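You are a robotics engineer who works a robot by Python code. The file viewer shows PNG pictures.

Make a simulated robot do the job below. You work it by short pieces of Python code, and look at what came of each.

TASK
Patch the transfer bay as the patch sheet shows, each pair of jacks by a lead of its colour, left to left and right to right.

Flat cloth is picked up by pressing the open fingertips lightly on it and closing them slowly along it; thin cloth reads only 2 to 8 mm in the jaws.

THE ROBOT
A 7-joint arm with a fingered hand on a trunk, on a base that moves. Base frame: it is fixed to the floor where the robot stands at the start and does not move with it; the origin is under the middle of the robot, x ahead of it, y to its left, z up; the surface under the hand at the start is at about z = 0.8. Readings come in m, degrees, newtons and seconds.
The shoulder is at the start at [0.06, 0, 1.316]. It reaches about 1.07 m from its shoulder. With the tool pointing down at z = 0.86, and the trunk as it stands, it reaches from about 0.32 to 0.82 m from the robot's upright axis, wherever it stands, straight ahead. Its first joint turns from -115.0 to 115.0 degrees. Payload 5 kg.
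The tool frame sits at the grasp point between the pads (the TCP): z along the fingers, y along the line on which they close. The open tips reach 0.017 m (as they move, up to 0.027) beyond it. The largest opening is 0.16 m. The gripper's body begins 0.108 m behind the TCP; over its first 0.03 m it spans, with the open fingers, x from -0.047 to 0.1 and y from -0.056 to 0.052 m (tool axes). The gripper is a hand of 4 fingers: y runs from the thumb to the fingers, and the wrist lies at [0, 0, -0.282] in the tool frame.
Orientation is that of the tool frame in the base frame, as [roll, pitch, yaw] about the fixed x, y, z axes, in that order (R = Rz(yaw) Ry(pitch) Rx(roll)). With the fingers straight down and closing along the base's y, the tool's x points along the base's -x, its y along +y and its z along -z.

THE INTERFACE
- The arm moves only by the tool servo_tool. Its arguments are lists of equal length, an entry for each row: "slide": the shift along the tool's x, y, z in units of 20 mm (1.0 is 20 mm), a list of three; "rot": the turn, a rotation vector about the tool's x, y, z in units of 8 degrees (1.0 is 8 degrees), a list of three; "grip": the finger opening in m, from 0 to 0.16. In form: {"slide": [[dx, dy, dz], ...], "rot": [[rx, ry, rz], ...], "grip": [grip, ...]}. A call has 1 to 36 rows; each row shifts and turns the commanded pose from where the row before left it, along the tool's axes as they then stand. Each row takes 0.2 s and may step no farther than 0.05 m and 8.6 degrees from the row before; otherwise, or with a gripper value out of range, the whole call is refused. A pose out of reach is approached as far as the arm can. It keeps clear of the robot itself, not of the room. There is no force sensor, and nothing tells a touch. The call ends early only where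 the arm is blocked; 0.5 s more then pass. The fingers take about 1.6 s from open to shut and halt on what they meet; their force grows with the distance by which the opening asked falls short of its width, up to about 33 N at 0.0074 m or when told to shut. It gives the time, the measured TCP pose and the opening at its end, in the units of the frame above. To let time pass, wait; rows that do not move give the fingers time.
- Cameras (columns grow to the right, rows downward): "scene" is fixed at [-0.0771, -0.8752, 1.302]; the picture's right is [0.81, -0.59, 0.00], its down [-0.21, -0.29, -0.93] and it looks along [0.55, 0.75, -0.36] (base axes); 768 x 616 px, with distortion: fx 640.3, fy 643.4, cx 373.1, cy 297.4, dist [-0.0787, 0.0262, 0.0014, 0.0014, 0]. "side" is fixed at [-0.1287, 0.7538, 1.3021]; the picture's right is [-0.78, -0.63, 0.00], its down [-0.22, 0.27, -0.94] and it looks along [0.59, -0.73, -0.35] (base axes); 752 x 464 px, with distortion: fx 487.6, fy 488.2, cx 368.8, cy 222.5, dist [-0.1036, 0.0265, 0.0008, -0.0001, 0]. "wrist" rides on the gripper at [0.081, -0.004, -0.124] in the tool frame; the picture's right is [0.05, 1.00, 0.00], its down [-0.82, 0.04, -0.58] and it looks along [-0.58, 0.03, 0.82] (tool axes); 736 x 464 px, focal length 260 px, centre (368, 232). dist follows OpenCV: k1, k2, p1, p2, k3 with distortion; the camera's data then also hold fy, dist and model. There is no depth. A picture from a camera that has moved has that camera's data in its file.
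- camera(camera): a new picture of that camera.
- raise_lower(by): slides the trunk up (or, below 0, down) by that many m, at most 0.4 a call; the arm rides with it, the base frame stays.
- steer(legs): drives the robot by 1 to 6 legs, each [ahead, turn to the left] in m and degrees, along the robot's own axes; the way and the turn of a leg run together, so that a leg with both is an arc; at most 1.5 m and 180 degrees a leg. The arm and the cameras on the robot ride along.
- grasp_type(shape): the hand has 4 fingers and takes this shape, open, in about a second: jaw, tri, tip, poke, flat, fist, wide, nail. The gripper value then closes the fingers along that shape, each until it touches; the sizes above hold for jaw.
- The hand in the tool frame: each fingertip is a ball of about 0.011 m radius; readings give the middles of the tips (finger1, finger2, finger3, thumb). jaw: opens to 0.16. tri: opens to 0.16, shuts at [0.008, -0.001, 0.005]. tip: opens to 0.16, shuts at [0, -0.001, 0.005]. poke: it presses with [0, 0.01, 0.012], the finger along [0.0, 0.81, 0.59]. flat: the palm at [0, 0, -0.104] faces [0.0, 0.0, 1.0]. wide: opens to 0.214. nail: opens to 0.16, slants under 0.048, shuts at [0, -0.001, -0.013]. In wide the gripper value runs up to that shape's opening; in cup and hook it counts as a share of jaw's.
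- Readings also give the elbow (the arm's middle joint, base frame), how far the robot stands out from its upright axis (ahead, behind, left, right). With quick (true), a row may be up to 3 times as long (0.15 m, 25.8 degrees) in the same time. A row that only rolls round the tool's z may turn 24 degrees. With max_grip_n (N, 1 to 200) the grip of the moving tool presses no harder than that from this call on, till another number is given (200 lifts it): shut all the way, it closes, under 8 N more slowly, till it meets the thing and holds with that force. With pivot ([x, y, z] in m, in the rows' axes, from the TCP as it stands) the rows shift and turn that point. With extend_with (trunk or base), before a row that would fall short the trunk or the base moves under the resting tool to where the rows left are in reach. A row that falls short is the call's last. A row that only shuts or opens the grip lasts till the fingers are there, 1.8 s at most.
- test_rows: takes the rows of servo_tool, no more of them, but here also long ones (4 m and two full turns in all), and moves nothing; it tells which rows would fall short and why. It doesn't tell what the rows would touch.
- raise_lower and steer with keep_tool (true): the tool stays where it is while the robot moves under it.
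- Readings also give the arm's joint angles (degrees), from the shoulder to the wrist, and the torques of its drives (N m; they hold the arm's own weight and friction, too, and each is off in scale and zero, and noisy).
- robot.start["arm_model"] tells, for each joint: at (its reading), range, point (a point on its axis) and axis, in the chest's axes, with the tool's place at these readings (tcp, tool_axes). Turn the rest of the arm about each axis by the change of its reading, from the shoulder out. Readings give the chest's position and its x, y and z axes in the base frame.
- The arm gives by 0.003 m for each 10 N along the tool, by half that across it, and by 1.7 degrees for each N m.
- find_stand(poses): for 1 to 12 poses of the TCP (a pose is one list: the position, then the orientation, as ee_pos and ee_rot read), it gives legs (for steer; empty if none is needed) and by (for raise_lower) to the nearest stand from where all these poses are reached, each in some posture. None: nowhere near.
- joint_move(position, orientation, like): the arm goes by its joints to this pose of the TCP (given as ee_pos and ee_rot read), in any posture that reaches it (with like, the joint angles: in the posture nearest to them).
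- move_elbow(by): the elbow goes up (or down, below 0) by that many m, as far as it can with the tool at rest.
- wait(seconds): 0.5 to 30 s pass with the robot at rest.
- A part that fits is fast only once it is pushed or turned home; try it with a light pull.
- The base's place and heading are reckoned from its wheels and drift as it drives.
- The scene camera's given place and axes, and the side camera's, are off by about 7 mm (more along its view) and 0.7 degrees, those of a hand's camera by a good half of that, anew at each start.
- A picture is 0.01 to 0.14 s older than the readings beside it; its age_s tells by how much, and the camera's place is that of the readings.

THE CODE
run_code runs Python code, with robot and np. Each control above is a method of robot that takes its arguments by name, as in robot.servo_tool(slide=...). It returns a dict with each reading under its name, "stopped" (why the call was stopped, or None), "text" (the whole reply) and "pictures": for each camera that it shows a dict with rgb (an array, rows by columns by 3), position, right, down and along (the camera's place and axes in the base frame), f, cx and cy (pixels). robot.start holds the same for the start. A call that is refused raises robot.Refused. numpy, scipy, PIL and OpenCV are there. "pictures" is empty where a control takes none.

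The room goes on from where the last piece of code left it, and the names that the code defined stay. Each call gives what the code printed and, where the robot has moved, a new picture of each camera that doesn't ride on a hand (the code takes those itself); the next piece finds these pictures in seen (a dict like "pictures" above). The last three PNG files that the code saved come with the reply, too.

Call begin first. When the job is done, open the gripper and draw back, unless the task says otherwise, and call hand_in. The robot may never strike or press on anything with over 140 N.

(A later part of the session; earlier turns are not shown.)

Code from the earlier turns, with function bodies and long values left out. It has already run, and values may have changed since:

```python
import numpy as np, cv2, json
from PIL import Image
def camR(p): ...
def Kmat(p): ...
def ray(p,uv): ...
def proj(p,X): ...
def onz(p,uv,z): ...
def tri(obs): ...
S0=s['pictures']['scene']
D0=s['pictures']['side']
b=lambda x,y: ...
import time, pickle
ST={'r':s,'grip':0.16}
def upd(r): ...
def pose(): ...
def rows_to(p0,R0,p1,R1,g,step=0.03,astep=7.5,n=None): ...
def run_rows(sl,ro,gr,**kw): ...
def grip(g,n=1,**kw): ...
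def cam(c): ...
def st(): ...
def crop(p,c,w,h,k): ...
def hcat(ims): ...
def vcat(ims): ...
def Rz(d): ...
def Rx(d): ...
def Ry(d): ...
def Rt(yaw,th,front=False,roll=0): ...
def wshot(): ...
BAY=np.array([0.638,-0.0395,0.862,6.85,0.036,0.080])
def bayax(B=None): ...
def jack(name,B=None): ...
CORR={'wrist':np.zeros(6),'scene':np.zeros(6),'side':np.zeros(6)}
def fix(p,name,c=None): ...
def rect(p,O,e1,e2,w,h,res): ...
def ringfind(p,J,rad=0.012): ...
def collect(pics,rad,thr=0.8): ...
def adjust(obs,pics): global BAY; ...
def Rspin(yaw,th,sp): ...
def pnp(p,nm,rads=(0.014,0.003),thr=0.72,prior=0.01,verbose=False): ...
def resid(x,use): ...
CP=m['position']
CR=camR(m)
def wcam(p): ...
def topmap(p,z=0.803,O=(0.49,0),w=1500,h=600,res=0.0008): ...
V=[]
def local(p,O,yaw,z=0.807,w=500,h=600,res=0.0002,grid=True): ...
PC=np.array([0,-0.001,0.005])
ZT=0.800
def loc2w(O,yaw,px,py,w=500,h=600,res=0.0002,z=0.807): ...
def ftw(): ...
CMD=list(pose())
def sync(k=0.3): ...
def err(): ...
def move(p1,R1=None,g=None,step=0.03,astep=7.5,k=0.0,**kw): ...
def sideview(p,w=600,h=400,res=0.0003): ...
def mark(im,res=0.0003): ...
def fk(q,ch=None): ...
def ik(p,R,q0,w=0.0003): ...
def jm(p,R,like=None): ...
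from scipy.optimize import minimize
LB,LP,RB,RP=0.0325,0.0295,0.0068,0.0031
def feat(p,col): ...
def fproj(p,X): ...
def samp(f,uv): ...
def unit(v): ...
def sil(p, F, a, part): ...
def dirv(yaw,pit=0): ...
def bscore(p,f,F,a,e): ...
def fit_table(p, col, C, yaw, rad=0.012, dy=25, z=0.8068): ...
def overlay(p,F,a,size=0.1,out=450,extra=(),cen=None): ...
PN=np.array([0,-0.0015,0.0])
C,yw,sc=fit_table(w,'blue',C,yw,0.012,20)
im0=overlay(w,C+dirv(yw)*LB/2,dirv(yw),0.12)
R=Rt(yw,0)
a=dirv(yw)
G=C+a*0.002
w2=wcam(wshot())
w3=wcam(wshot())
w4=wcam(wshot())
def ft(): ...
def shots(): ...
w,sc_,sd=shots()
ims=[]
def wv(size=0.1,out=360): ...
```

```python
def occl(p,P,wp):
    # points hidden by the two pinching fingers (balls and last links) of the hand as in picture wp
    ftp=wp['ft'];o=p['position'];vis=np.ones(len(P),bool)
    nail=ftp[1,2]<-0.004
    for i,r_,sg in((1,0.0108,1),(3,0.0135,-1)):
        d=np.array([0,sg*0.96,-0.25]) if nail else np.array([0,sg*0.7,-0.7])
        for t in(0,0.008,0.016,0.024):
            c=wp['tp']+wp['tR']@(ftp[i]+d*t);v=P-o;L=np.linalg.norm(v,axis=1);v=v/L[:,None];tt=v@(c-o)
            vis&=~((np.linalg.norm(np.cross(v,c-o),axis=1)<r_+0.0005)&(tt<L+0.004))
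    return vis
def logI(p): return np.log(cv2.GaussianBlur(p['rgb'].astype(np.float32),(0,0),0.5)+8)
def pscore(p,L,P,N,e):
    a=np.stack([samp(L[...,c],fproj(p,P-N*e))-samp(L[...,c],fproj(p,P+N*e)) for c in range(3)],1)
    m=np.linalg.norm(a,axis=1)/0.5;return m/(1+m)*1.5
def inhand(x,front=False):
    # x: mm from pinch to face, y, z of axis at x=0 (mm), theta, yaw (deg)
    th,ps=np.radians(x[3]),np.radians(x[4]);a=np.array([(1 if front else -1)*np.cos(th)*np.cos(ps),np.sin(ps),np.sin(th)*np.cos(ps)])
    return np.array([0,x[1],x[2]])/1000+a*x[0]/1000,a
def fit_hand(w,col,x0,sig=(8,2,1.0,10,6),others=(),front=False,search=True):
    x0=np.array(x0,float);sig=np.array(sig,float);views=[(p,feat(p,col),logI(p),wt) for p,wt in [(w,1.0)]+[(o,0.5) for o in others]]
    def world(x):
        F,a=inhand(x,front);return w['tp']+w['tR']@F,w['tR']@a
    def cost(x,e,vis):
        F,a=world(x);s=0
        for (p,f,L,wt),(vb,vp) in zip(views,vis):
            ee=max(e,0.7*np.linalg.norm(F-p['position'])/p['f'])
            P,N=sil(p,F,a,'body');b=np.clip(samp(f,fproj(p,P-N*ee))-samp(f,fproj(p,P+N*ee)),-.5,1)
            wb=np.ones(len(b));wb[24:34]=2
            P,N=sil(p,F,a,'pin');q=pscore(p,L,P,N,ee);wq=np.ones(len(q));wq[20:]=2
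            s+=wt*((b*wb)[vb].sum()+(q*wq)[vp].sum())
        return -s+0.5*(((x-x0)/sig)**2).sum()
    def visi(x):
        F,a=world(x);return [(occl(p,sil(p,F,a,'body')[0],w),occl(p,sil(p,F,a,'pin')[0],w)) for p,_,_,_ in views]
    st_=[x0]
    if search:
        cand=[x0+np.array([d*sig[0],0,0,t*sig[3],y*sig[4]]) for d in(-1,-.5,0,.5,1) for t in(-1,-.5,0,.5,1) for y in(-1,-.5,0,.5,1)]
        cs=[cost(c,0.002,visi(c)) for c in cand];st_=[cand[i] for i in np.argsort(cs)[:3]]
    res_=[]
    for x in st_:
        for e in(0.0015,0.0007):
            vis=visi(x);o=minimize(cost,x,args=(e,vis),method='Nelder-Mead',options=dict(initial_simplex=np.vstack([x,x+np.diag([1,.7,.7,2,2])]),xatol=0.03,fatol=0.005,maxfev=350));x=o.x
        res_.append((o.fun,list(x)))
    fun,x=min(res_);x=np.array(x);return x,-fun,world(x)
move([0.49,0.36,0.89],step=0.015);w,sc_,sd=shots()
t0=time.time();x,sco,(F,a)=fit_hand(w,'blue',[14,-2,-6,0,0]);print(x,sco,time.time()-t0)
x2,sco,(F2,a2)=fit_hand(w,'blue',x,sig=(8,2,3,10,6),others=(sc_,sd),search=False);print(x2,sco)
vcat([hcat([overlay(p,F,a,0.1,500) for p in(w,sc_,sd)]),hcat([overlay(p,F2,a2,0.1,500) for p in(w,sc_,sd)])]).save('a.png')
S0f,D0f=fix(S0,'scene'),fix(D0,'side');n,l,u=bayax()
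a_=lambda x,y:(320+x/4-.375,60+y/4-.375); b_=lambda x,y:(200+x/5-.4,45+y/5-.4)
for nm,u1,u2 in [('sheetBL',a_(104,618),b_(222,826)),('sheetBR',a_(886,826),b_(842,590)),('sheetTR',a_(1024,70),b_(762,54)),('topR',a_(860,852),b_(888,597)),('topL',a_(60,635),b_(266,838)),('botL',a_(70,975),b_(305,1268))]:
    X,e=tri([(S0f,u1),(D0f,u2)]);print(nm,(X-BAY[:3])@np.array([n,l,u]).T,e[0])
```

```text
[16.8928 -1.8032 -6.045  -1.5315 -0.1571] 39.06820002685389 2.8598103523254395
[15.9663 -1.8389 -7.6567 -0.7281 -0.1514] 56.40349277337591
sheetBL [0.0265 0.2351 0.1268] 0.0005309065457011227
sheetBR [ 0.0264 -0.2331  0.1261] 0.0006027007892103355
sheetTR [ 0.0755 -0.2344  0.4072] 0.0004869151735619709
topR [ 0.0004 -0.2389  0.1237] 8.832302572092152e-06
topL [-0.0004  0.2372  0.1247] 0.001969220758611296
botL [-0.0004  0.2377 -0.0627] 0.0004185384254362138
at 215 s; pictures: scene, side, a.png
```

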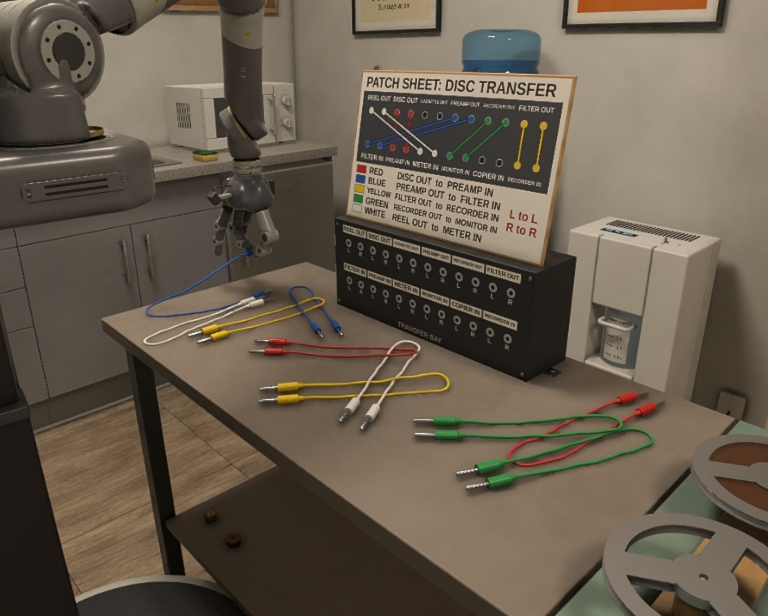

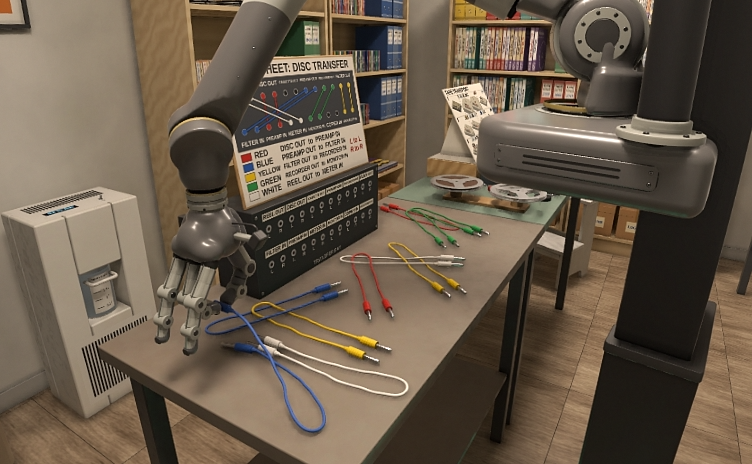

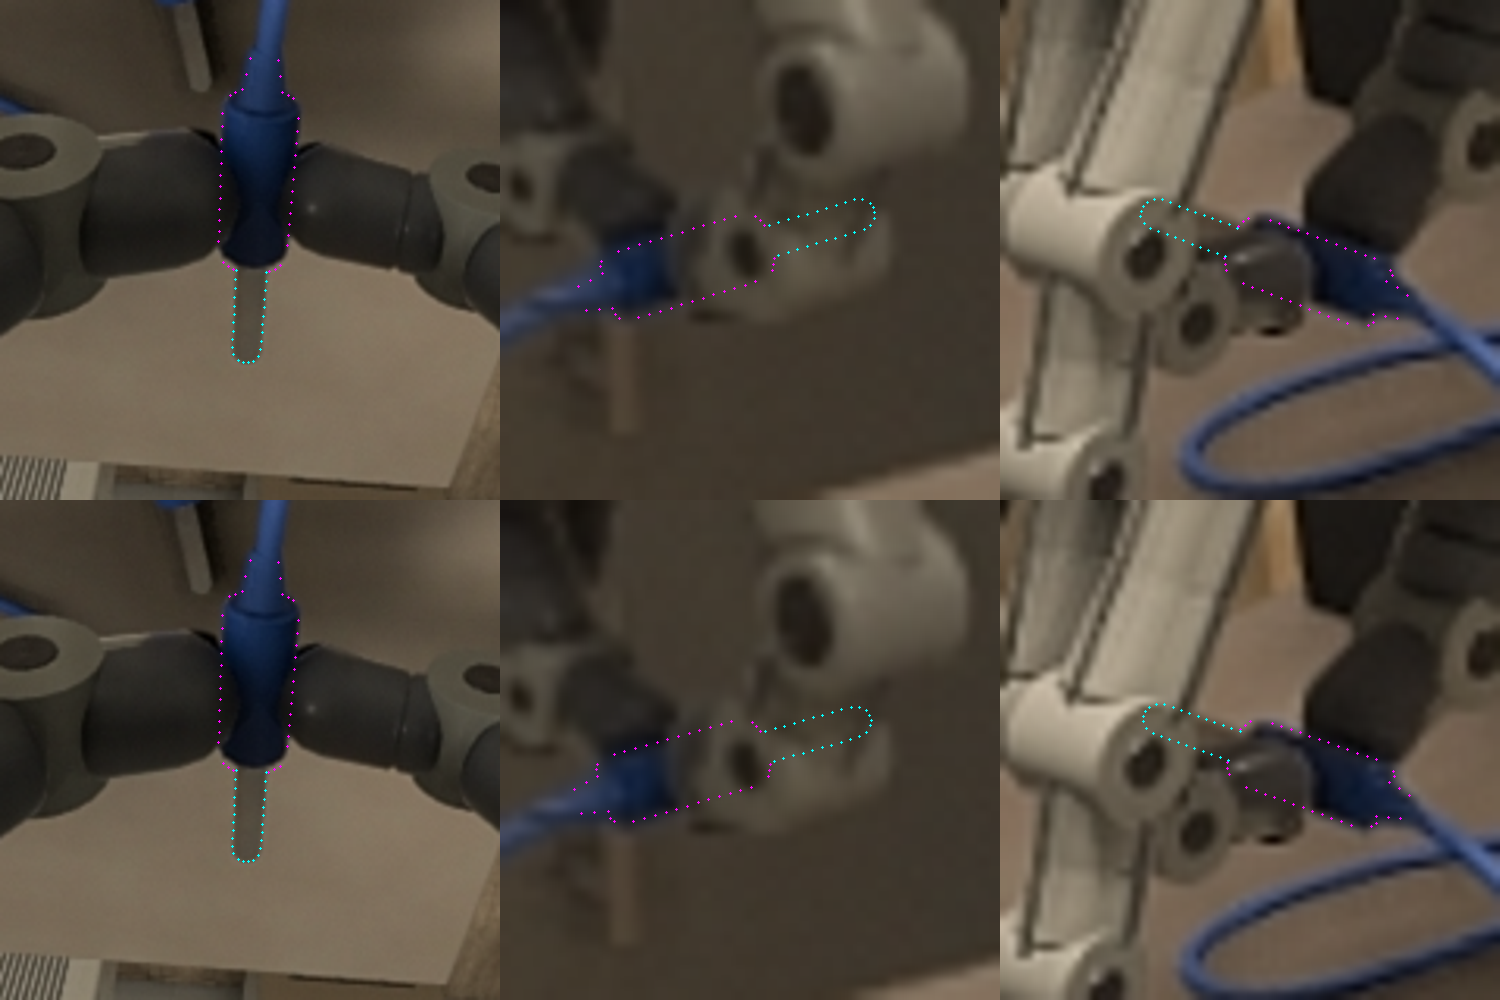

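```python
def hand_for(xh,J,gap,roll,front=False,yaw=0,pit=0):
    # tool pose that puts the pin's tip gap (m) before point J on the panel
    F,a=inhand(xh,front);y=np.array([0,-1. if front else 1.,0]);y=unit(y-a*(a@y))
    M=np.array([a,y,np.cross(a,y)]);R=Rz(BAY[3]+yaw)@Ry(-pit)@Rx(roll)@M
    return J-bayax()[0]*gap-R@(F+a*LP),R
def bayc(X): return np.array(bayax())@X*1000
def look(col,xh,jn,front=False,sig=(2,1,1,3,3),use=(1,1),search=False,size=0.09,out=450):
    w,sc_,sd=shots()
    q,n_,e=pnp(w,'none',(0.004,0.003),prior=0.0007)
    if q is not None and e<0.4:
        d=q['position']-w['position'];q['tR']=camR(q).T@CR;q['tp']=q['position']-q['tR']@CP;w=q
    else: d=None
    x,sco,(F,a)=fit_hand(w,col,xh,sig=sig,others=[p for p,k in zip((sc_,sd),use) if k],front=front,search=search)
    J=jack(jn);tip=F+a*LP
    print('rings',n_,round(e,2),None if d is None else bayc(d).round(1),'hand',x.round(1),round(sco),'tip',bayc(tip-J).round(1),'dir',np.degrees(bayc(a)/1000)[1:].round(1))
    n,l,u=bayax();ring=[J+0.0036*(np.cos(t)*l+np.sin(t)*u) for t in np.arange(12)*np.pi/6]
    im=hcat([overlay(p,F,a,size,out,[np.array(ring)],cen=F+a*0.01) for p in(w,sc_,sd)])
    return x,tip-J,a,im,w
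CORR['none']=np.zeros(6)
xh=x2.copy()
P,R=hand_for(xh,jack('T1'),0.05,10);move(P,R,step=0.015,k=0.3);st()
P,R=hand_for(xh,jack('T1'),0.012,10);move(P,R,step=0.01,k=0.3);st();ft()
xh,d,a,im,w=look('blue',xh,'T1');vcat([im,Image.fromarray(w['rgb'])]).save('a.png')
```

```text
218.9 [0.5095, 0.143, 0.9383] [169.6, -0.7, -172.5] g 0.006 q [17.6, 50.0, 33.8, 116.1, -44.7, 29.0, -64.0] ch [0.0003, -0.0006, 1.3157]
220.3 [0.547, 0.1485, 0.9376] [170.1, -0.6, -173.0] g 0.006 q [16.6, 52.7, 34.1, 109.3, -44.7, 33.5, -66.9] ch [0.0003, -0.0006, 1.3157]
t 220.3 w 0.006 [ -0.4  12.9 -11.9] [ -0.1 -17.1 -14. ] idle [29.2 93.6  4.2] [-29.8  95.3   4.8]
rings 8 0.07 [ 0.4 -0.3 -0.4] hand [14.9 -1.7 -7.2  3.8 -0. ] 48 tip [-13.5   1.1  -4.3] dir [ 0.6 -4.3]
at 220 s; pictures: scene, side, a.png
```

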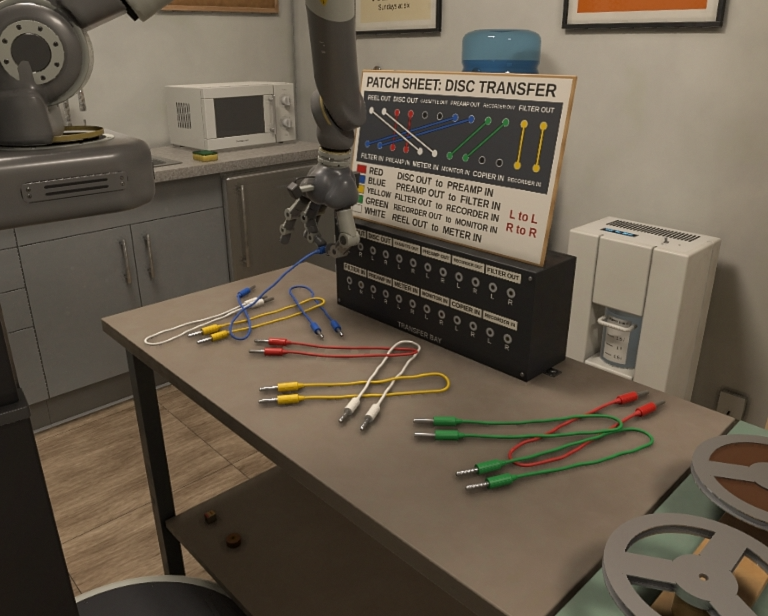

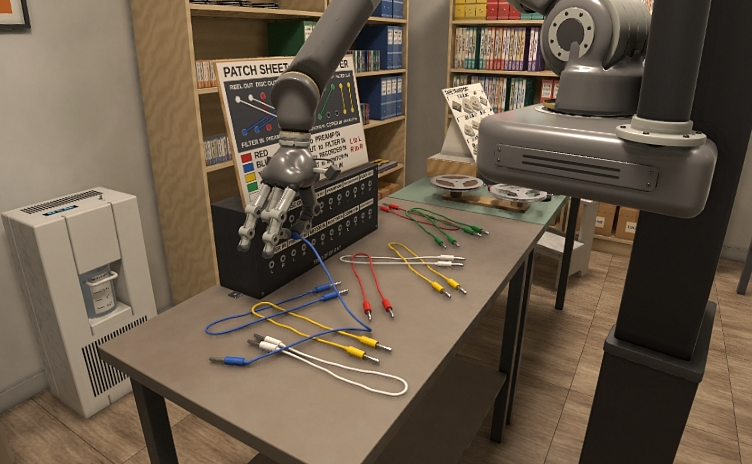

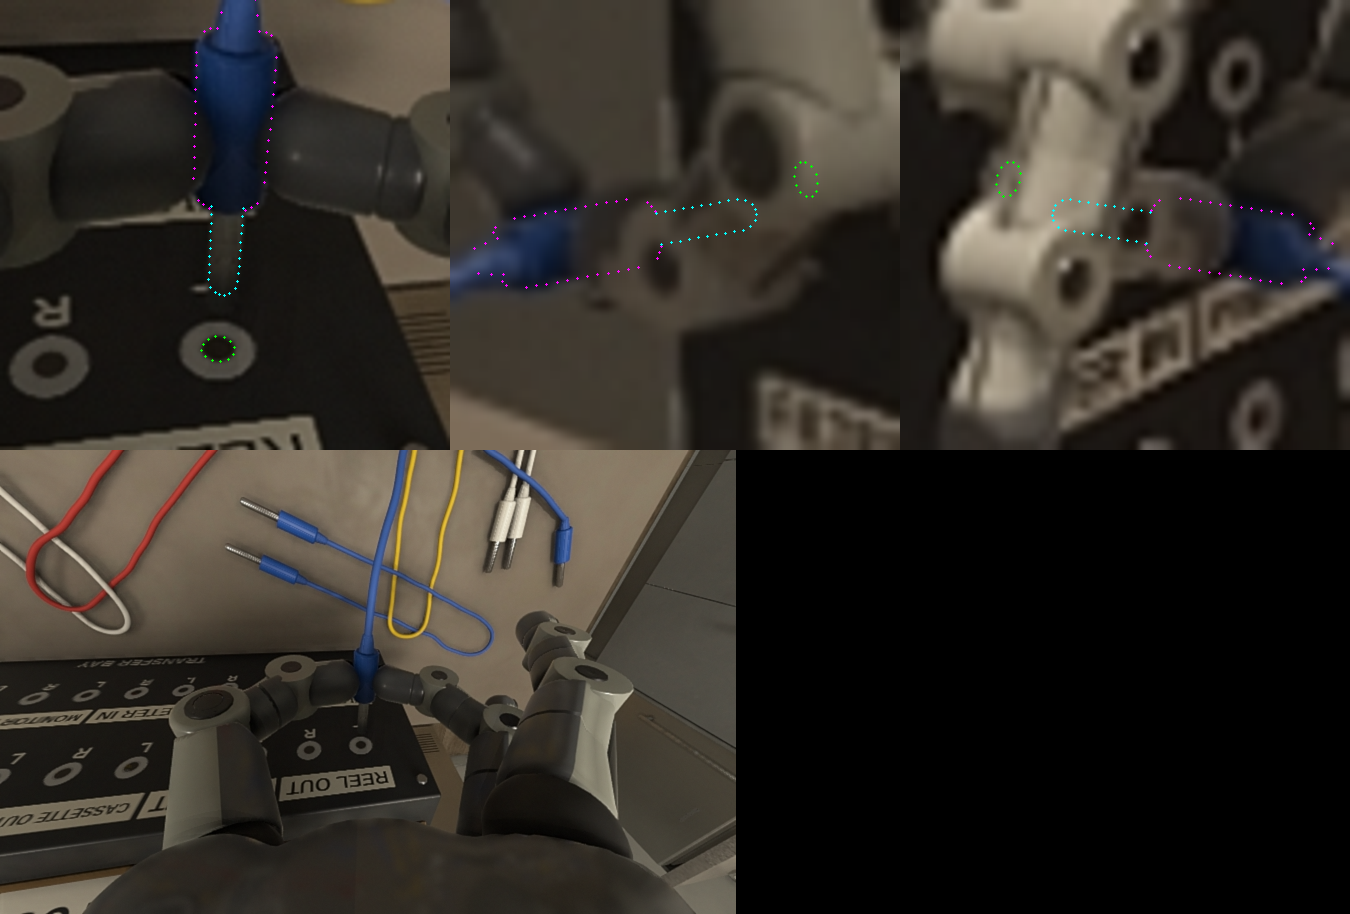

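```python
def edge_off(p,f,P,N,signed=True,L=None,rng=0.0018):
    ts=np.arange(-rng,rng+1e-6,0.0001);out=[]
    for t in ts:
        if signed: out.append(samp(f,fproj(p,P+N*(t-0.0004)))-samp(f,fproj(p,P+N*(t+0.0004))))
        else: out.append(np.abs(samp(f,fproj(p,P+N*(t-0.0004)))-samp(f,fproj(p,P+N*(t+0.0004)))))
    o=np.array(out);return ts,o
for v in V[:2]:
    C_,y_,s_=fit_table(v,'blue',(0.443,0.385),12);a_=dirv(y_);F_=C_+a_*LB/2
    P,N=sil(v,F_,a_,'body');ts,o=edge_off(v,feat(v,'blue'),P,N)
    r1=[ts[o[:,i].sum(1).argmax()]*1000 for i in(slice(0,24,2),slice(1,24,2),slice(24,30),slice(30,34))]
    P,N=sil(v,F_,a_,'pin');ts,o=edge_off(v,logI(v).mean(2),P,N,False)
    r2=[ts[o[:,i].sum(1).argmax()]*1000 for i in(slice(0,20,2),slice(1,20,2),slice(21,25))]
    print(C_,y_,np.round(r1,1),np.round(r2,1))
for zz in(-6,-7.5,-9):
    x,sco,(F,a)=fit_hand(w,'blue',[16,-1.8,zz,0,0],sig=(3,1,0.1,6,3),search=False);print(x.round(1),sco,bayc(F+a*LP-jack('T1')))
x,sco,(F,a)=fit_hand(w,'blue',[16,-1.8,-7.5,0,0],sig=(3,1,0.1,6,3),search=False)
w_=dict(w);w_['rgb']=(255*(w['rgb']/255.)**0.6).astype(np.uint8)
hcat([overlay(w_,F,a,0.075,800),overlay(w_,F,None,0.075,800)]).save('a.png')
```

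```text
[0.4425 0.3853 0.8068] 13.011242542360709 [-0.1 -0.1 -0.1 -0.4] [-1.8 -1.8  0.5]
[0.4424 0.3856 0.8068] 12.3924990747774 [-0.1  0.  -0.3 -0.8] [-0.2  0.2  0.3]
[16.2 -1.7 -6.   7.4  0. ] 42.44553054734156 [-12.5674   1.8727  -8.3826]
[15.1 -1.7 -7.5  8.3  0.1] 43.09544458716871 [-13.713    1.6962  -7.4366]
[14.  -1.7 -9.   9.5  0.1] 43.13239698552873 [-14.9671   1.5803  -6.6783]
at 220 s; pictures: a.png
```

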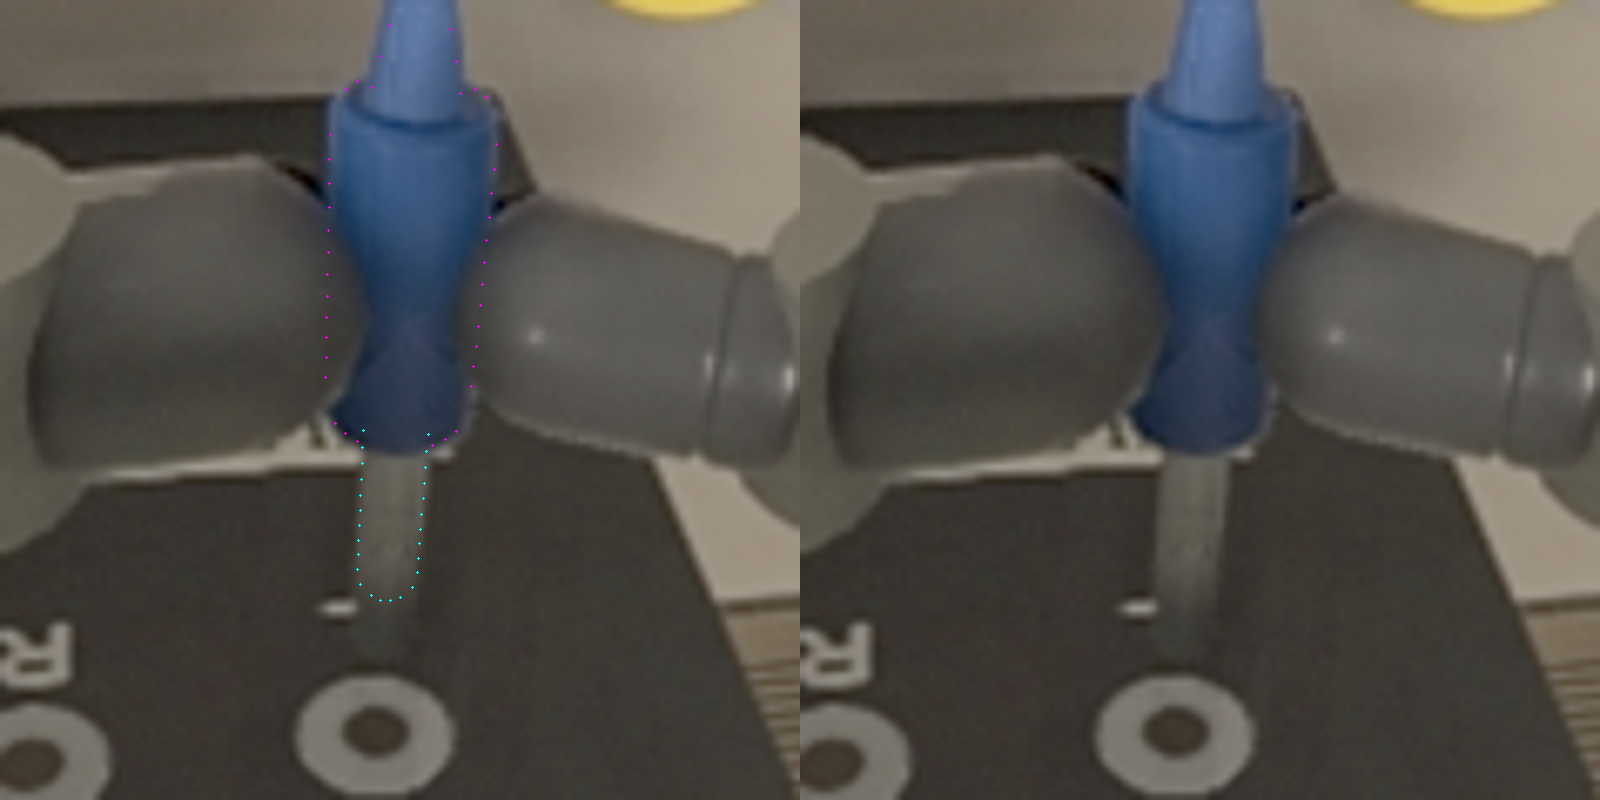

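```python
LB,LP,RB=0.032,0.030,0.0067
xh=np.array([15.8,-1.8,-7.4,-0.7,-0.1])
def gam(p,g=0.6):
    q=dict(p);q['rgb']=(255*(p['rgb']/255.)**g).astype(np.uint8);return q
def wring():
    w=wcam(wshot());q,n_,e=pnp(w,'none',(0.004,0.003),prior=0.0007)
    if q is not None and e<0.4:
        q['tR']=camR(q).T@CR;q['tp']=q['position']-q['tR']@CP;q['nr']=n_;return q
    w['nr']=0;return w
def ringpts(J,r_=0.0036):
    n,l,u=bayax();return np.array([J+r_*(np.cos(t)*l+np.sin(t)*u) for t in np.arange(12)*np.pi/6])
def chk(xh,jn,front=False,out=400,size=0.075):
    w=wring();F,a=inhand(xh,front);F=w['tp']+w['tR']@F;a=w['tR']@a;d=F+a*LP-jack(jn)
    print('nr',w['nr'],'tip',bayc(d).round(1),'dir',np.degrees(bayc(a)/1000)[1:].round(1),'err',bayc(err()[0]/1000).round(1),'w',ST['r']['grip_width'],ST['r']['joint torques'])
    return d,overlay(gam(w),F,a,size,out,[ringpts(jack(jn))]),w
n,l,u=bayax();ims=[]
P,R=hand_for(xh,jack('T1'),0.004,10);move(P,R,step=0.005)
d,im,w=chk(xh,'T1');ims.append(im)
corr=-(d-n*(d@n))
for gap in(0.001,-0.003,-0.006):
    P,R=hand_for(xh,jack('T1')+corr,gap,10);move(P,R,step=0.002)
    d,im,w=chk(xh,'T1');ims.append(im)
hcat(ims).save('a.png')
```

```text
nr 9 tip [-4.4 -1.  -0.3] dir [-0.3  0.2] err [-1.1 -1.6  0.2] w 0.006 [0.81, -23.43, 7.37, -4.0, 0.28, 0.12, 0.04]
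nr 9 tip [-0.9  0.3  0.7] dir [-0.3  0.2] err [ 1.6 -0.8 -0.7] w 0.006 [0.56, -24.25, 6.91, -4.62, 0.25, 0.16, -0.02]
nr 9 tip [2.6 0.5 1.1] dir [-0.3  0.2] err [ 0.4 -0.9  1. ] w 0.006 [0.51, -24.1, 6.71, -4.69, 0.22, -0.01, 0.03]
nr 9 tip [6.3 0.6 0.7] dir [-0.3  0.1] err [-0.2 -1.4  1.1] w 0.006 [0.62, -24.7, 7.22, -4.04, 0.31, -0.02, 0.06]
at 224 s; pictures: scene, side, a.png
```

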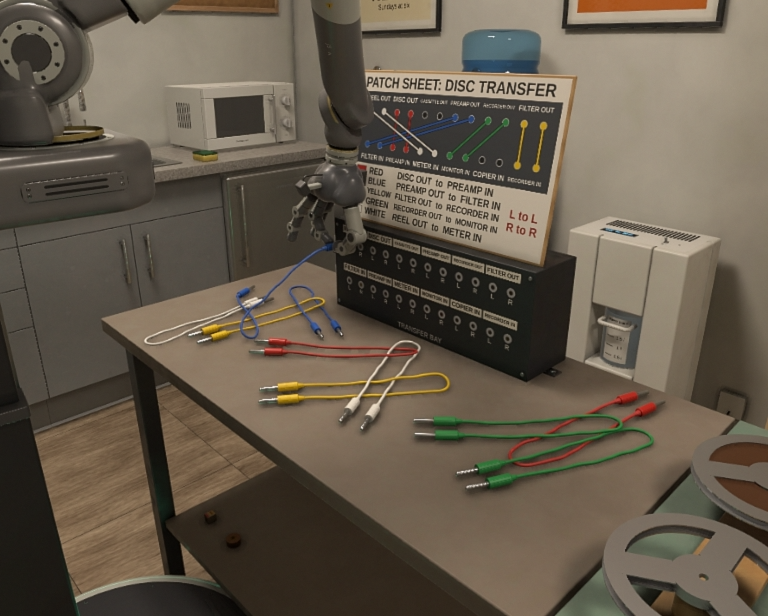

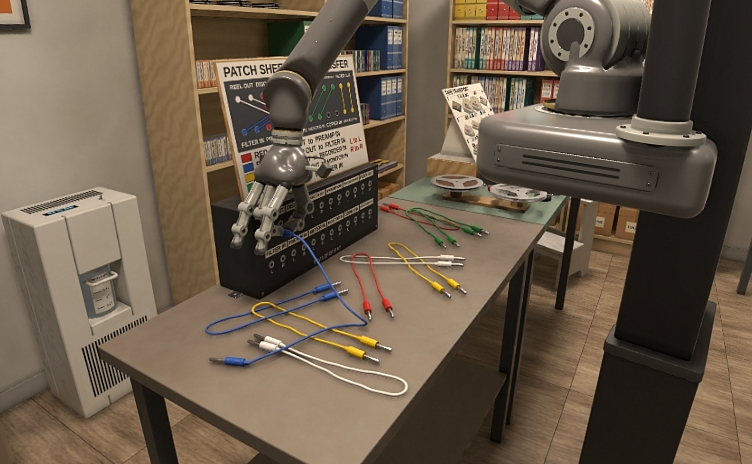

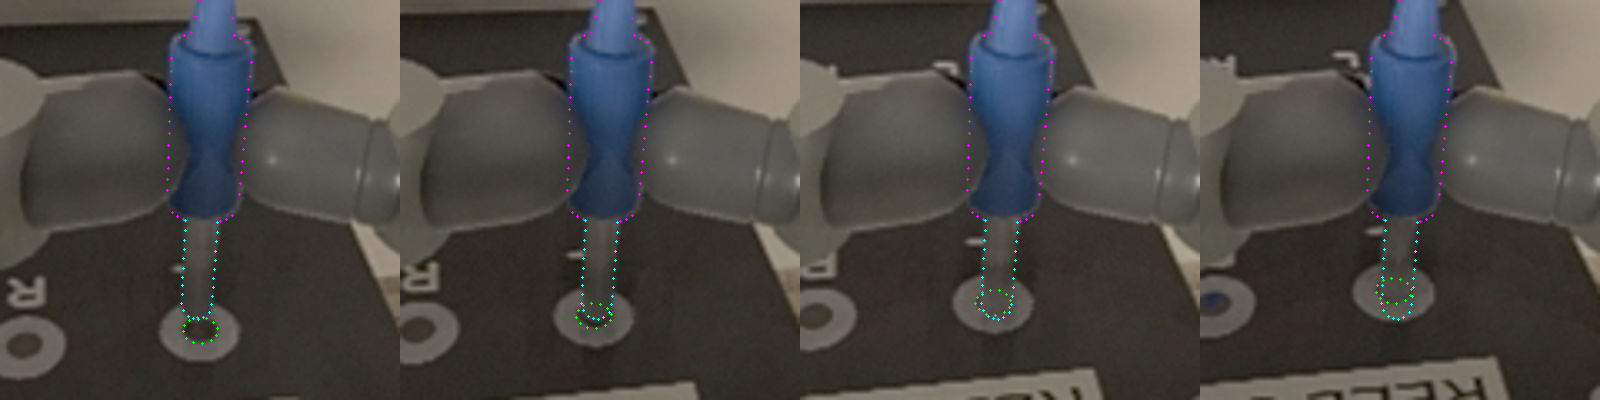

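```python
ims=[]
for gap in(-0.010,-0.014,-0.018,-0.020):
    P,R=hand_for(xh,jack('T1')+corr*0.5,gap,10);move(P,R,step=0.002)
    d,im,w=chk(xh,'T1');ims.append(im)
grip(0.026);upd(robot.wait(seconds=1));d,im,w=chk(xh,'T1');ims2=[im]
P,R=CMD;move(P-R[:,2]*0.03,step=0.01);move(CMD[0]-n*0.02,step=0.01)
w,sc_,sd=shots();J=jack('T1');F=J-n*0.010
ims2+=[overlay(gam(p),F,n,0.1,400) for p in(w,sc_,sd)]
vcat([hcat(ims),hcat(ims2)]).save('a.png')
```

```text
nr 9 tip [10.1 -0.1  0.8] dir [-0.3  0.2] err [-0.1 -1.3 -0.3] w 0.006 [0.33, -24.52, 7.29, -4.54, 0.27, 0.06, 0.01]
nr 9 tip [12.1  0.2  0.1] dir [-0.3  0.2] err [-2.8 -0.9  0.3] w 0.006 [0.81, -25.68, 7.2, -6.32, 0.1, -0.4, -0.01]
nr 9 tip [17.2  0.3  0.3] dir [-0.3  0.3] err [-1.8 -0.6 -1. ] w 0.006 [1.38, -25.8, 7.92, -5.49, 0.2, -0.32, 0.09]
nr 9 tip [18.8 -0.1 -0.1] dir [-0.3  0.2] err [-0.3 -1.4 -0.9] w 0.006 [0.88, -26.28, 7.49, -6.64, 0.04, -0.65, 0.07]
nr 9 tip [20.3 -0.1 -0.3] dir [-0.3  0.2] err [ 1.3 -0.7 -0.4] w 0.025 [0.94, -24.92, 7.08, -4.25, 0.31, 0.17, 0.01]
at 232 s; pictures: scene, side, a.png
```

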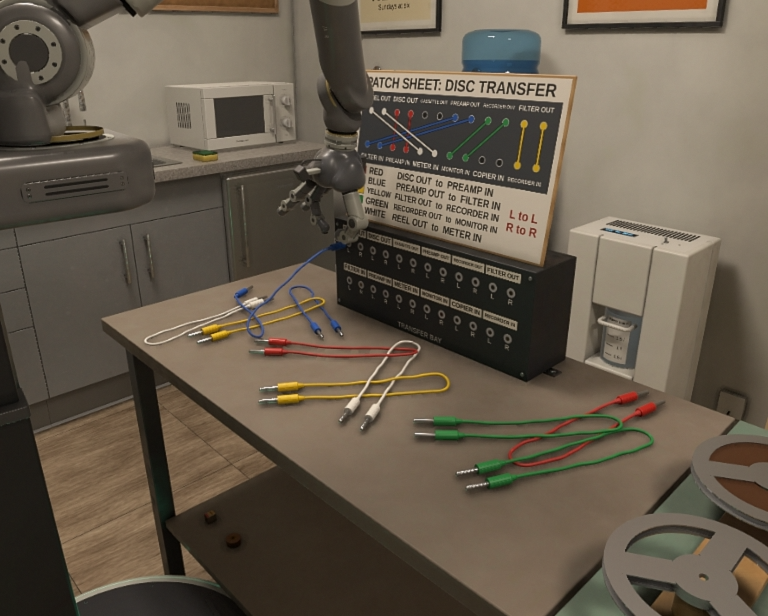

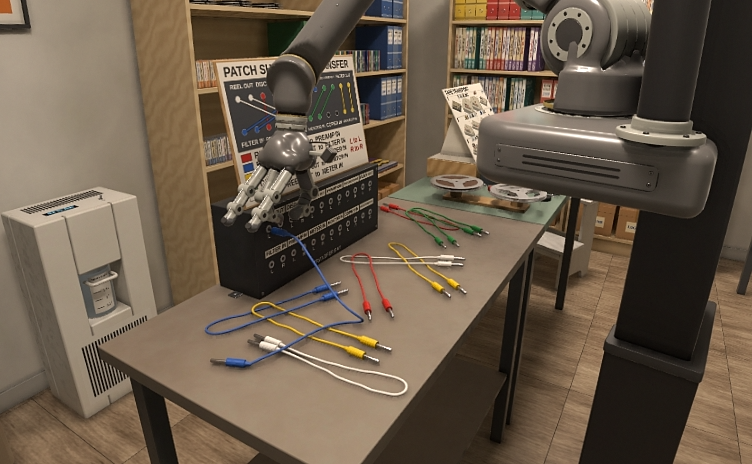

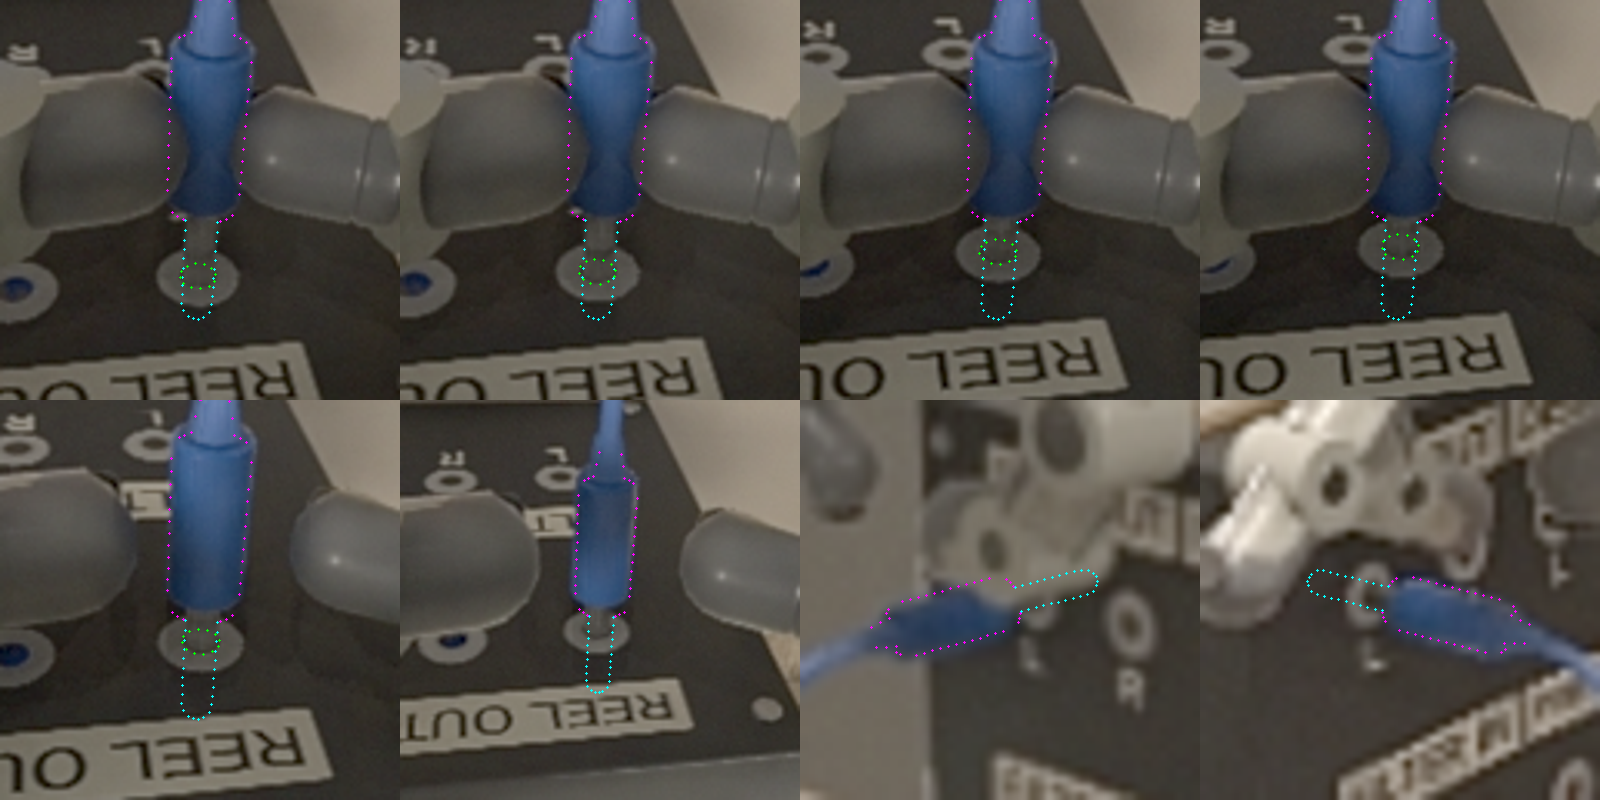

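```python
def fit_jack(views,col,jn,d0=0.019,w=None,sd_=6):
    n,l,u=bayax();J=jack(jn);fs=[feat(p,col) for p in views]
    def world(x):
        a=unit(n+l*np.radians(x[1])+u*np.radians(x[2]));return J+n*0.004+a*(x[0]/1000-LP-0.004),a
    def cost(x,e,vis):
        F,a=world(x);s=0
        for p,f,vb in zip(views,fs,vis):
            ee=max(e,0.7*np.linalg.norm(F-p['position'])/p['f']);P,N=sil(p,F,a,'body')
            b=np.clip(samp(f,fproj(p,P-N*ee))-samp(f,fproj(p,P+N*ee)),-.5,1);wb=np.ones(len(b));wb[24:34]=2
            s+=(b*wb)[vb].sum()*(1 if 'ft' in p else 0.5)
        return -s+0.5*((x[0]-d0*1000)/sd_)**2+0.5*(x[1]/3)**2+0.5*(x[2]/3)**2
    def visi(x):
        F,a=world(x);return [occl(p,sil(p,F,a,'body')[0],p if 'ft' in p else w) if ('ft' in p or w is not None) else np.ones(40,bool) for p in views]
    c=[np.array([d0*1000+d,0,pp]) for d in np.arange(-12,12.1,2) for pp in(0,3)];x=c[int(np.argmin([cost(k,0.002,visi(k)) for k in c]))]
    for e in(0.0015,0.0007):
        o=minimize(cost,x,args=(e,visi(x)),method='Nelder-Mead',options=dict(initial_simplex=np.vstack([x,x+np.eye(3)*1.5]),xatol=0.05,fatol=0.005));x=o.x
    return x,-o.fun,world(x)
xj,sco,(F,a)=fit_jack([w,sc_,sd],'blue','T1',w=w);print(xj,sco)
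move(CMD[0]-n*0.05+[0,0,0.01])
upd(robot.grasp_type(shape='tip'));grip(0.032)
TH,RO=50,28
def tip_pose(F,a,dist=0.0255,th=None,ro=None):
    th=TH if th is None else th;ro=RO if ro is None else ro
    R=Rz(np.degrees(np.arctan2(a[1],a[0])))@Ry(-np.degrees(np.arcsin(a[2])))@Rt(0,th,False,ro)
    return F-a*dist-R@PC,R
P,R=tip_pose(F,a);move(P-R[:,2]*0.06,R,step=0.02,k=0.3);st()
move(P-R[:,2]*0.025,R,step=0.012,k=0.3);st()
w2=wring();sc_,sd=fix(cam('scene'),'scene'),fix(cam('side'),'side')
xj,sco,(F,a)=fit_jack([w,w2],'blue','T1');print(xj,sco,w2['nr'],bayc(w2['tp']-CMD[0]))
hcat([overlay(gam(p),F,a,0.1,400) for p in(w,w2,sc_,sd)]).save('a.png')
```

```text
[18.5317  1.1588  1.3529] 43.87084364356835
238.4 [0.5199, 0.1202, 0.9808] [139.7, 43.6, 158.4] g 0.0315 q [10.2, 52.6, 9.7, 144.5, -1.8, -79.7, -49.8] ch [0.0001, -0.0007, 1.3161]
239.5 [0.5462, 0.1351, 0.961] [139.5, 43.6, 158.3] g 0.0315 q [8.1, 55.8, 10.5, 139.1, -0.5, -77.4, -50.1] ch [0.0001, -0.0009, 1.316]
[17.9331  1.8202 -0.2329] 38.31109754531757 12 [ 0.79    0.6862 -1.0032]
at 240 s; pictures: scene, side, a.png
```

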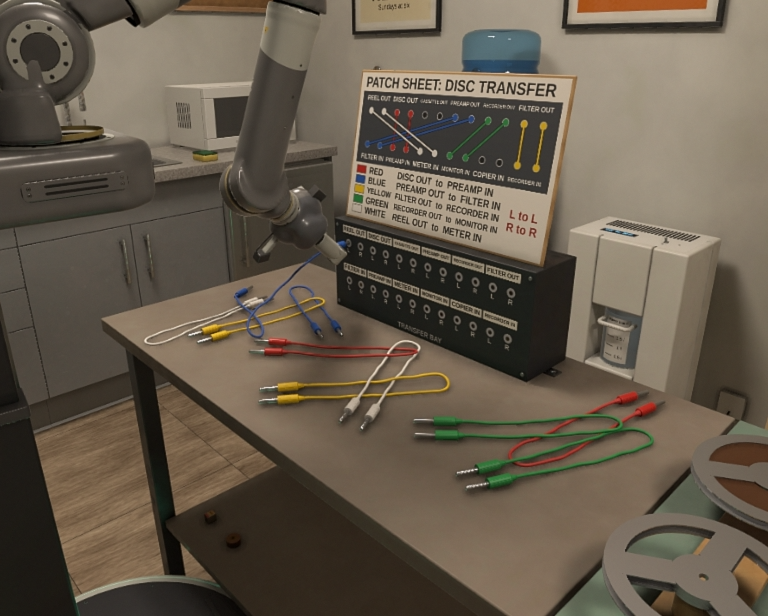

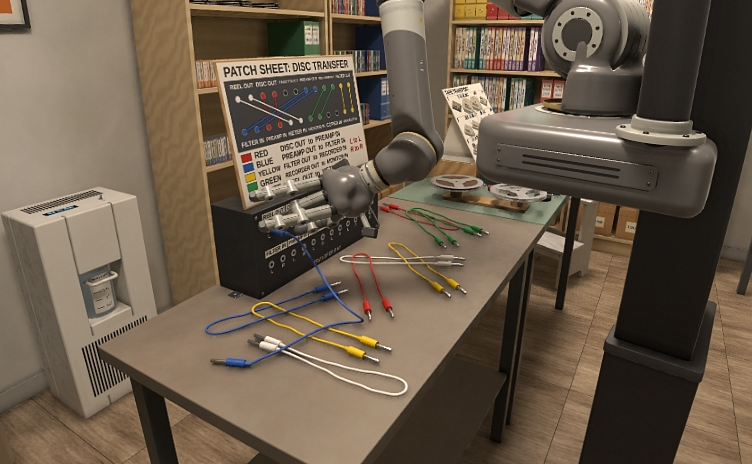

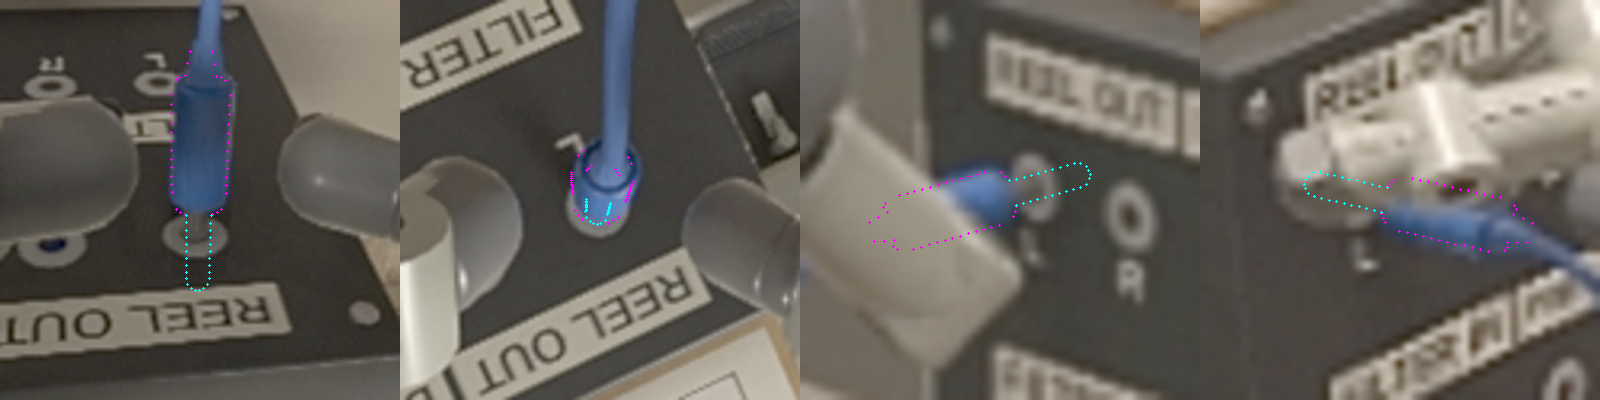

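```python
_sil0=sil
def sil(p,F,a,part):
    if part!='body': return _sil0(p,F,a,part)
    P=[];N=[];o=p['position']
    v=unit(F-a*LB/2-o);c_=a@v;sv=unit(np.cross(a,v));wv=np.cross(sv,a);av=unit(a-v*c_);sg=1 if c_>0 else -1
    t=np.repeat(np.linspace(-LB+0.002,-0.002,12),2)[:,None];sgn=np.tile([-1,1],12)[:,None]
    P=[F+a*t+sgn*sv*RB];N=[sgn*sv]
    for C,d,phs in((F,1,(-60,-36,-12,12,36,60) if c_>0.5 else(-60,-48,-36,36,48,60)),(F-a*LB,-1,(-65,-45,45,65))):
        ph=np.radians(phs)[:,None];P.append(C+RB*(np.sin(ph)*sv-d*sg*np.cos(ph)*wv))
        nn=abs(c_)*np.sin(ph)*sv+d*np.cos(ph)*av;N.append(nn/np.linalg.norm(nn,axis=1)[:,None])
    if abs(c_)<0.8:
        t=np.repeat([0.004,0.0065,0.009],2)[:,None];r_=np.repeat([0.0034,0.003,0.0024],2)[:,None];sgn=np.tile([-1,1],3)[:,None]
        P.append(F-a*(LB+t)+sgn*sv*r_);N.append(sgn*sv)
    else:
        ph=np.radians([-85,-72,-55,55,72,85])[:,None];P.append(F-a*LB+RB*(np.sin(ph)*sv+sg*np.cos(ph)*wv))
        nn=abs(c_)*np.sin(ph)*sv-np.cos(ph)*av;N.append(nn/np.linalg.norm(nn,axis=1)[:,None])
    return np.vstack(P),np.vstack(N)
q,_,_=pnp(w,'none',(0.004,0.003),prior=0.0007);w1=q
xj,sco,(F,a)=fit_jack([w1,w2],'blue','T1');print(xj,sco)
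ims=[overlay(gam(p),F,a,0.07,400) for p in(w1,w2)]
off=w2['tp']-CMD[0]
P,R=tip_pose(F,a);move(P-off*0.7,R,step=0.008);st()
w3=wring();ims.append(overlay(gam(w3),F,a,0.07,400))
grip(0.0,max_grip_n=12);ft();upd(robot.wait(seconds=1.5));ft()
w4=wring();xj,sco,(F,a)=fit_jack([w4],'blue','T1',xj[0]/1000,sd_=0.5);print(xj,sco,err());ims.append(overlay(gam(w4),F,a,0.07,400))
hcat(ims).save('a.png')
```

```text
[18.3569 -0.8168  0.6644] 45.49048444737785
240.8 [0.5659, 0.1471, 0.9481] [140.0, 43.6, 156.8] g 0.0315 q [6.0, 57.5, 11.7, 135.9, 3.5, -76.0, -50.7] ch [0.0004, -0.0008, 1.316]
t 242.4 w 0.0105 [ 0.1 13.7  6.6] [  0.1 -17.4   4.7] idle [ 30.  111.6  -3.6] [-30.3 111.   -3.2]
t 243.9 w 0.0105 [ 0.1 13.7  6.6] [  0.1 -17.4   4.7] idle [30.7 97.9  2.7] [-30.2  97.4   3.2]
[18.3389 -0.8097 -0.0458] 16.43977356825794 (array([ 2.4943,  0.5217, -0.1959]), array([-0.2373, -0.2896, -0.0343]))
at 244 s; pictures: scene, side, a.png
```

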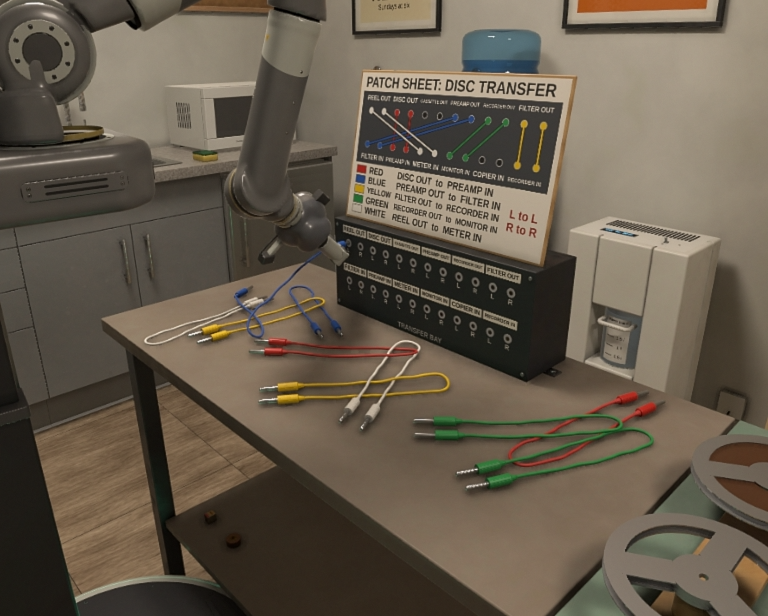

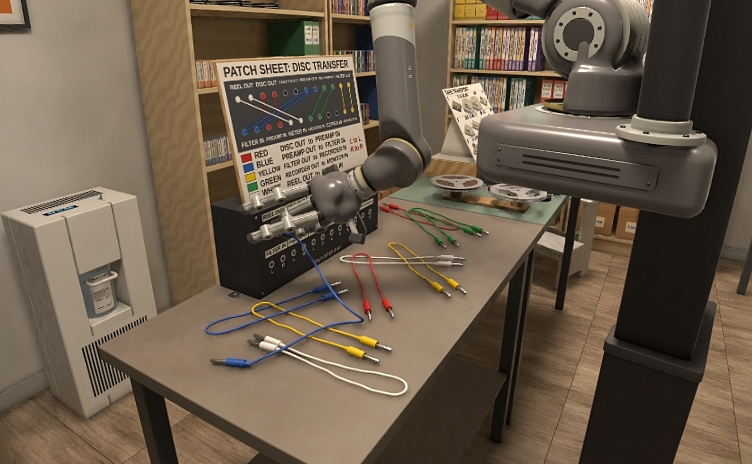

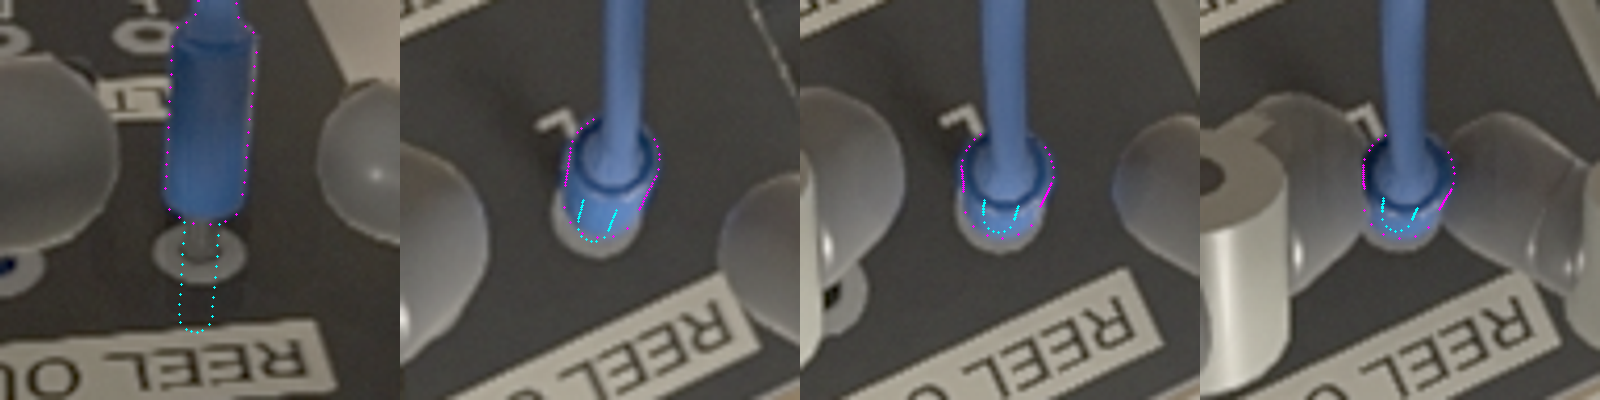

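```python
def to_xh(w,F,a,front=False):
    Ft=w['tR'].T@(F-w['tp']);at=w['tR'].T@a;t=Ft[0]/at[0];o=Ft-at*t
    return np.array([t*1000,o[1]*1000,o[2]*1000,np.degrees(np.arctan2(at[2],abs(at[0]))),np.degrees(np.arcsin(at[1]))])
xh=to_xh(w4,F,a);print(xh)
move(CMD[0]-a*0.032,step=0.005);ft()
w5=wring();F5,a5=inhand(xh);ims=[overlay(gam(w5),w5['tp']+w5['tR']@F5,w5['tR']@a5,0.06,400)]
x,sco,(F,a)=fit_hand(w5,'blue',xh,sig=(0.3,1,1,2,2),search=False);print(x,sco)
P,R=hand_for(xh,jack('B1'),0.014,RO);move(P,R,step=0.015);st()
P,R=hand_for(xh,jack('B1'),0.004,RO);move(P,R,step=0.005)
d,im,w=chk(xh,'B1',size=0.06);ims.append(im)
x,sco,(F,a)=fit_hand(w,'blue',xh,sig=(0.3,1,1,2,2),search=False);print(x,sco,bayc(F+a*LP-jack('B1')))
sc_,sd=fix(cam('scene'),'scene'),fix(cam('side'),'side')
hcat(ims+[overlay(gam(p),F,a,0.1,400) for p in(sc_,sd)]).save('a.png')
```

```text
[24.408  -0.5175  5.6569 50.7504 -0.4317]
t 245.8 w 0.0104 [ 0.1 13.7  6.6] [  0.1 -17.4   4.7] idle [29.9 95.1  5. ] [-30.8  96.5   4. ]
[24.3769 -0.3639  5.9278 49.0073 -1.332 ] 33.227497884971456
247.4 [0.5345, 0.1407, 0.8663] [139.8, 43.6, 157.6] g 0.0104 q [6.9, 72.4, 9.8, 130.6, 3.7, -86.3, -51.2] ch [0.0005, -0.0007, 1.3161]
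nr 7 tip [-3.4 -0.1 -1. ] dir [0.1 0. ] err [-0.8 -0.3  0.6] w 0.0104 [0.86, -22.22, 3.01, 2.24, -0.4, -1.15, 0.08]
[24.4012 -0.2914  5.5554 48.9733 -0.2241] 36.56123705865049 [-3.4807 -0.5142  0.7099]
at 249 s; pictures: scene, side, a.png
```

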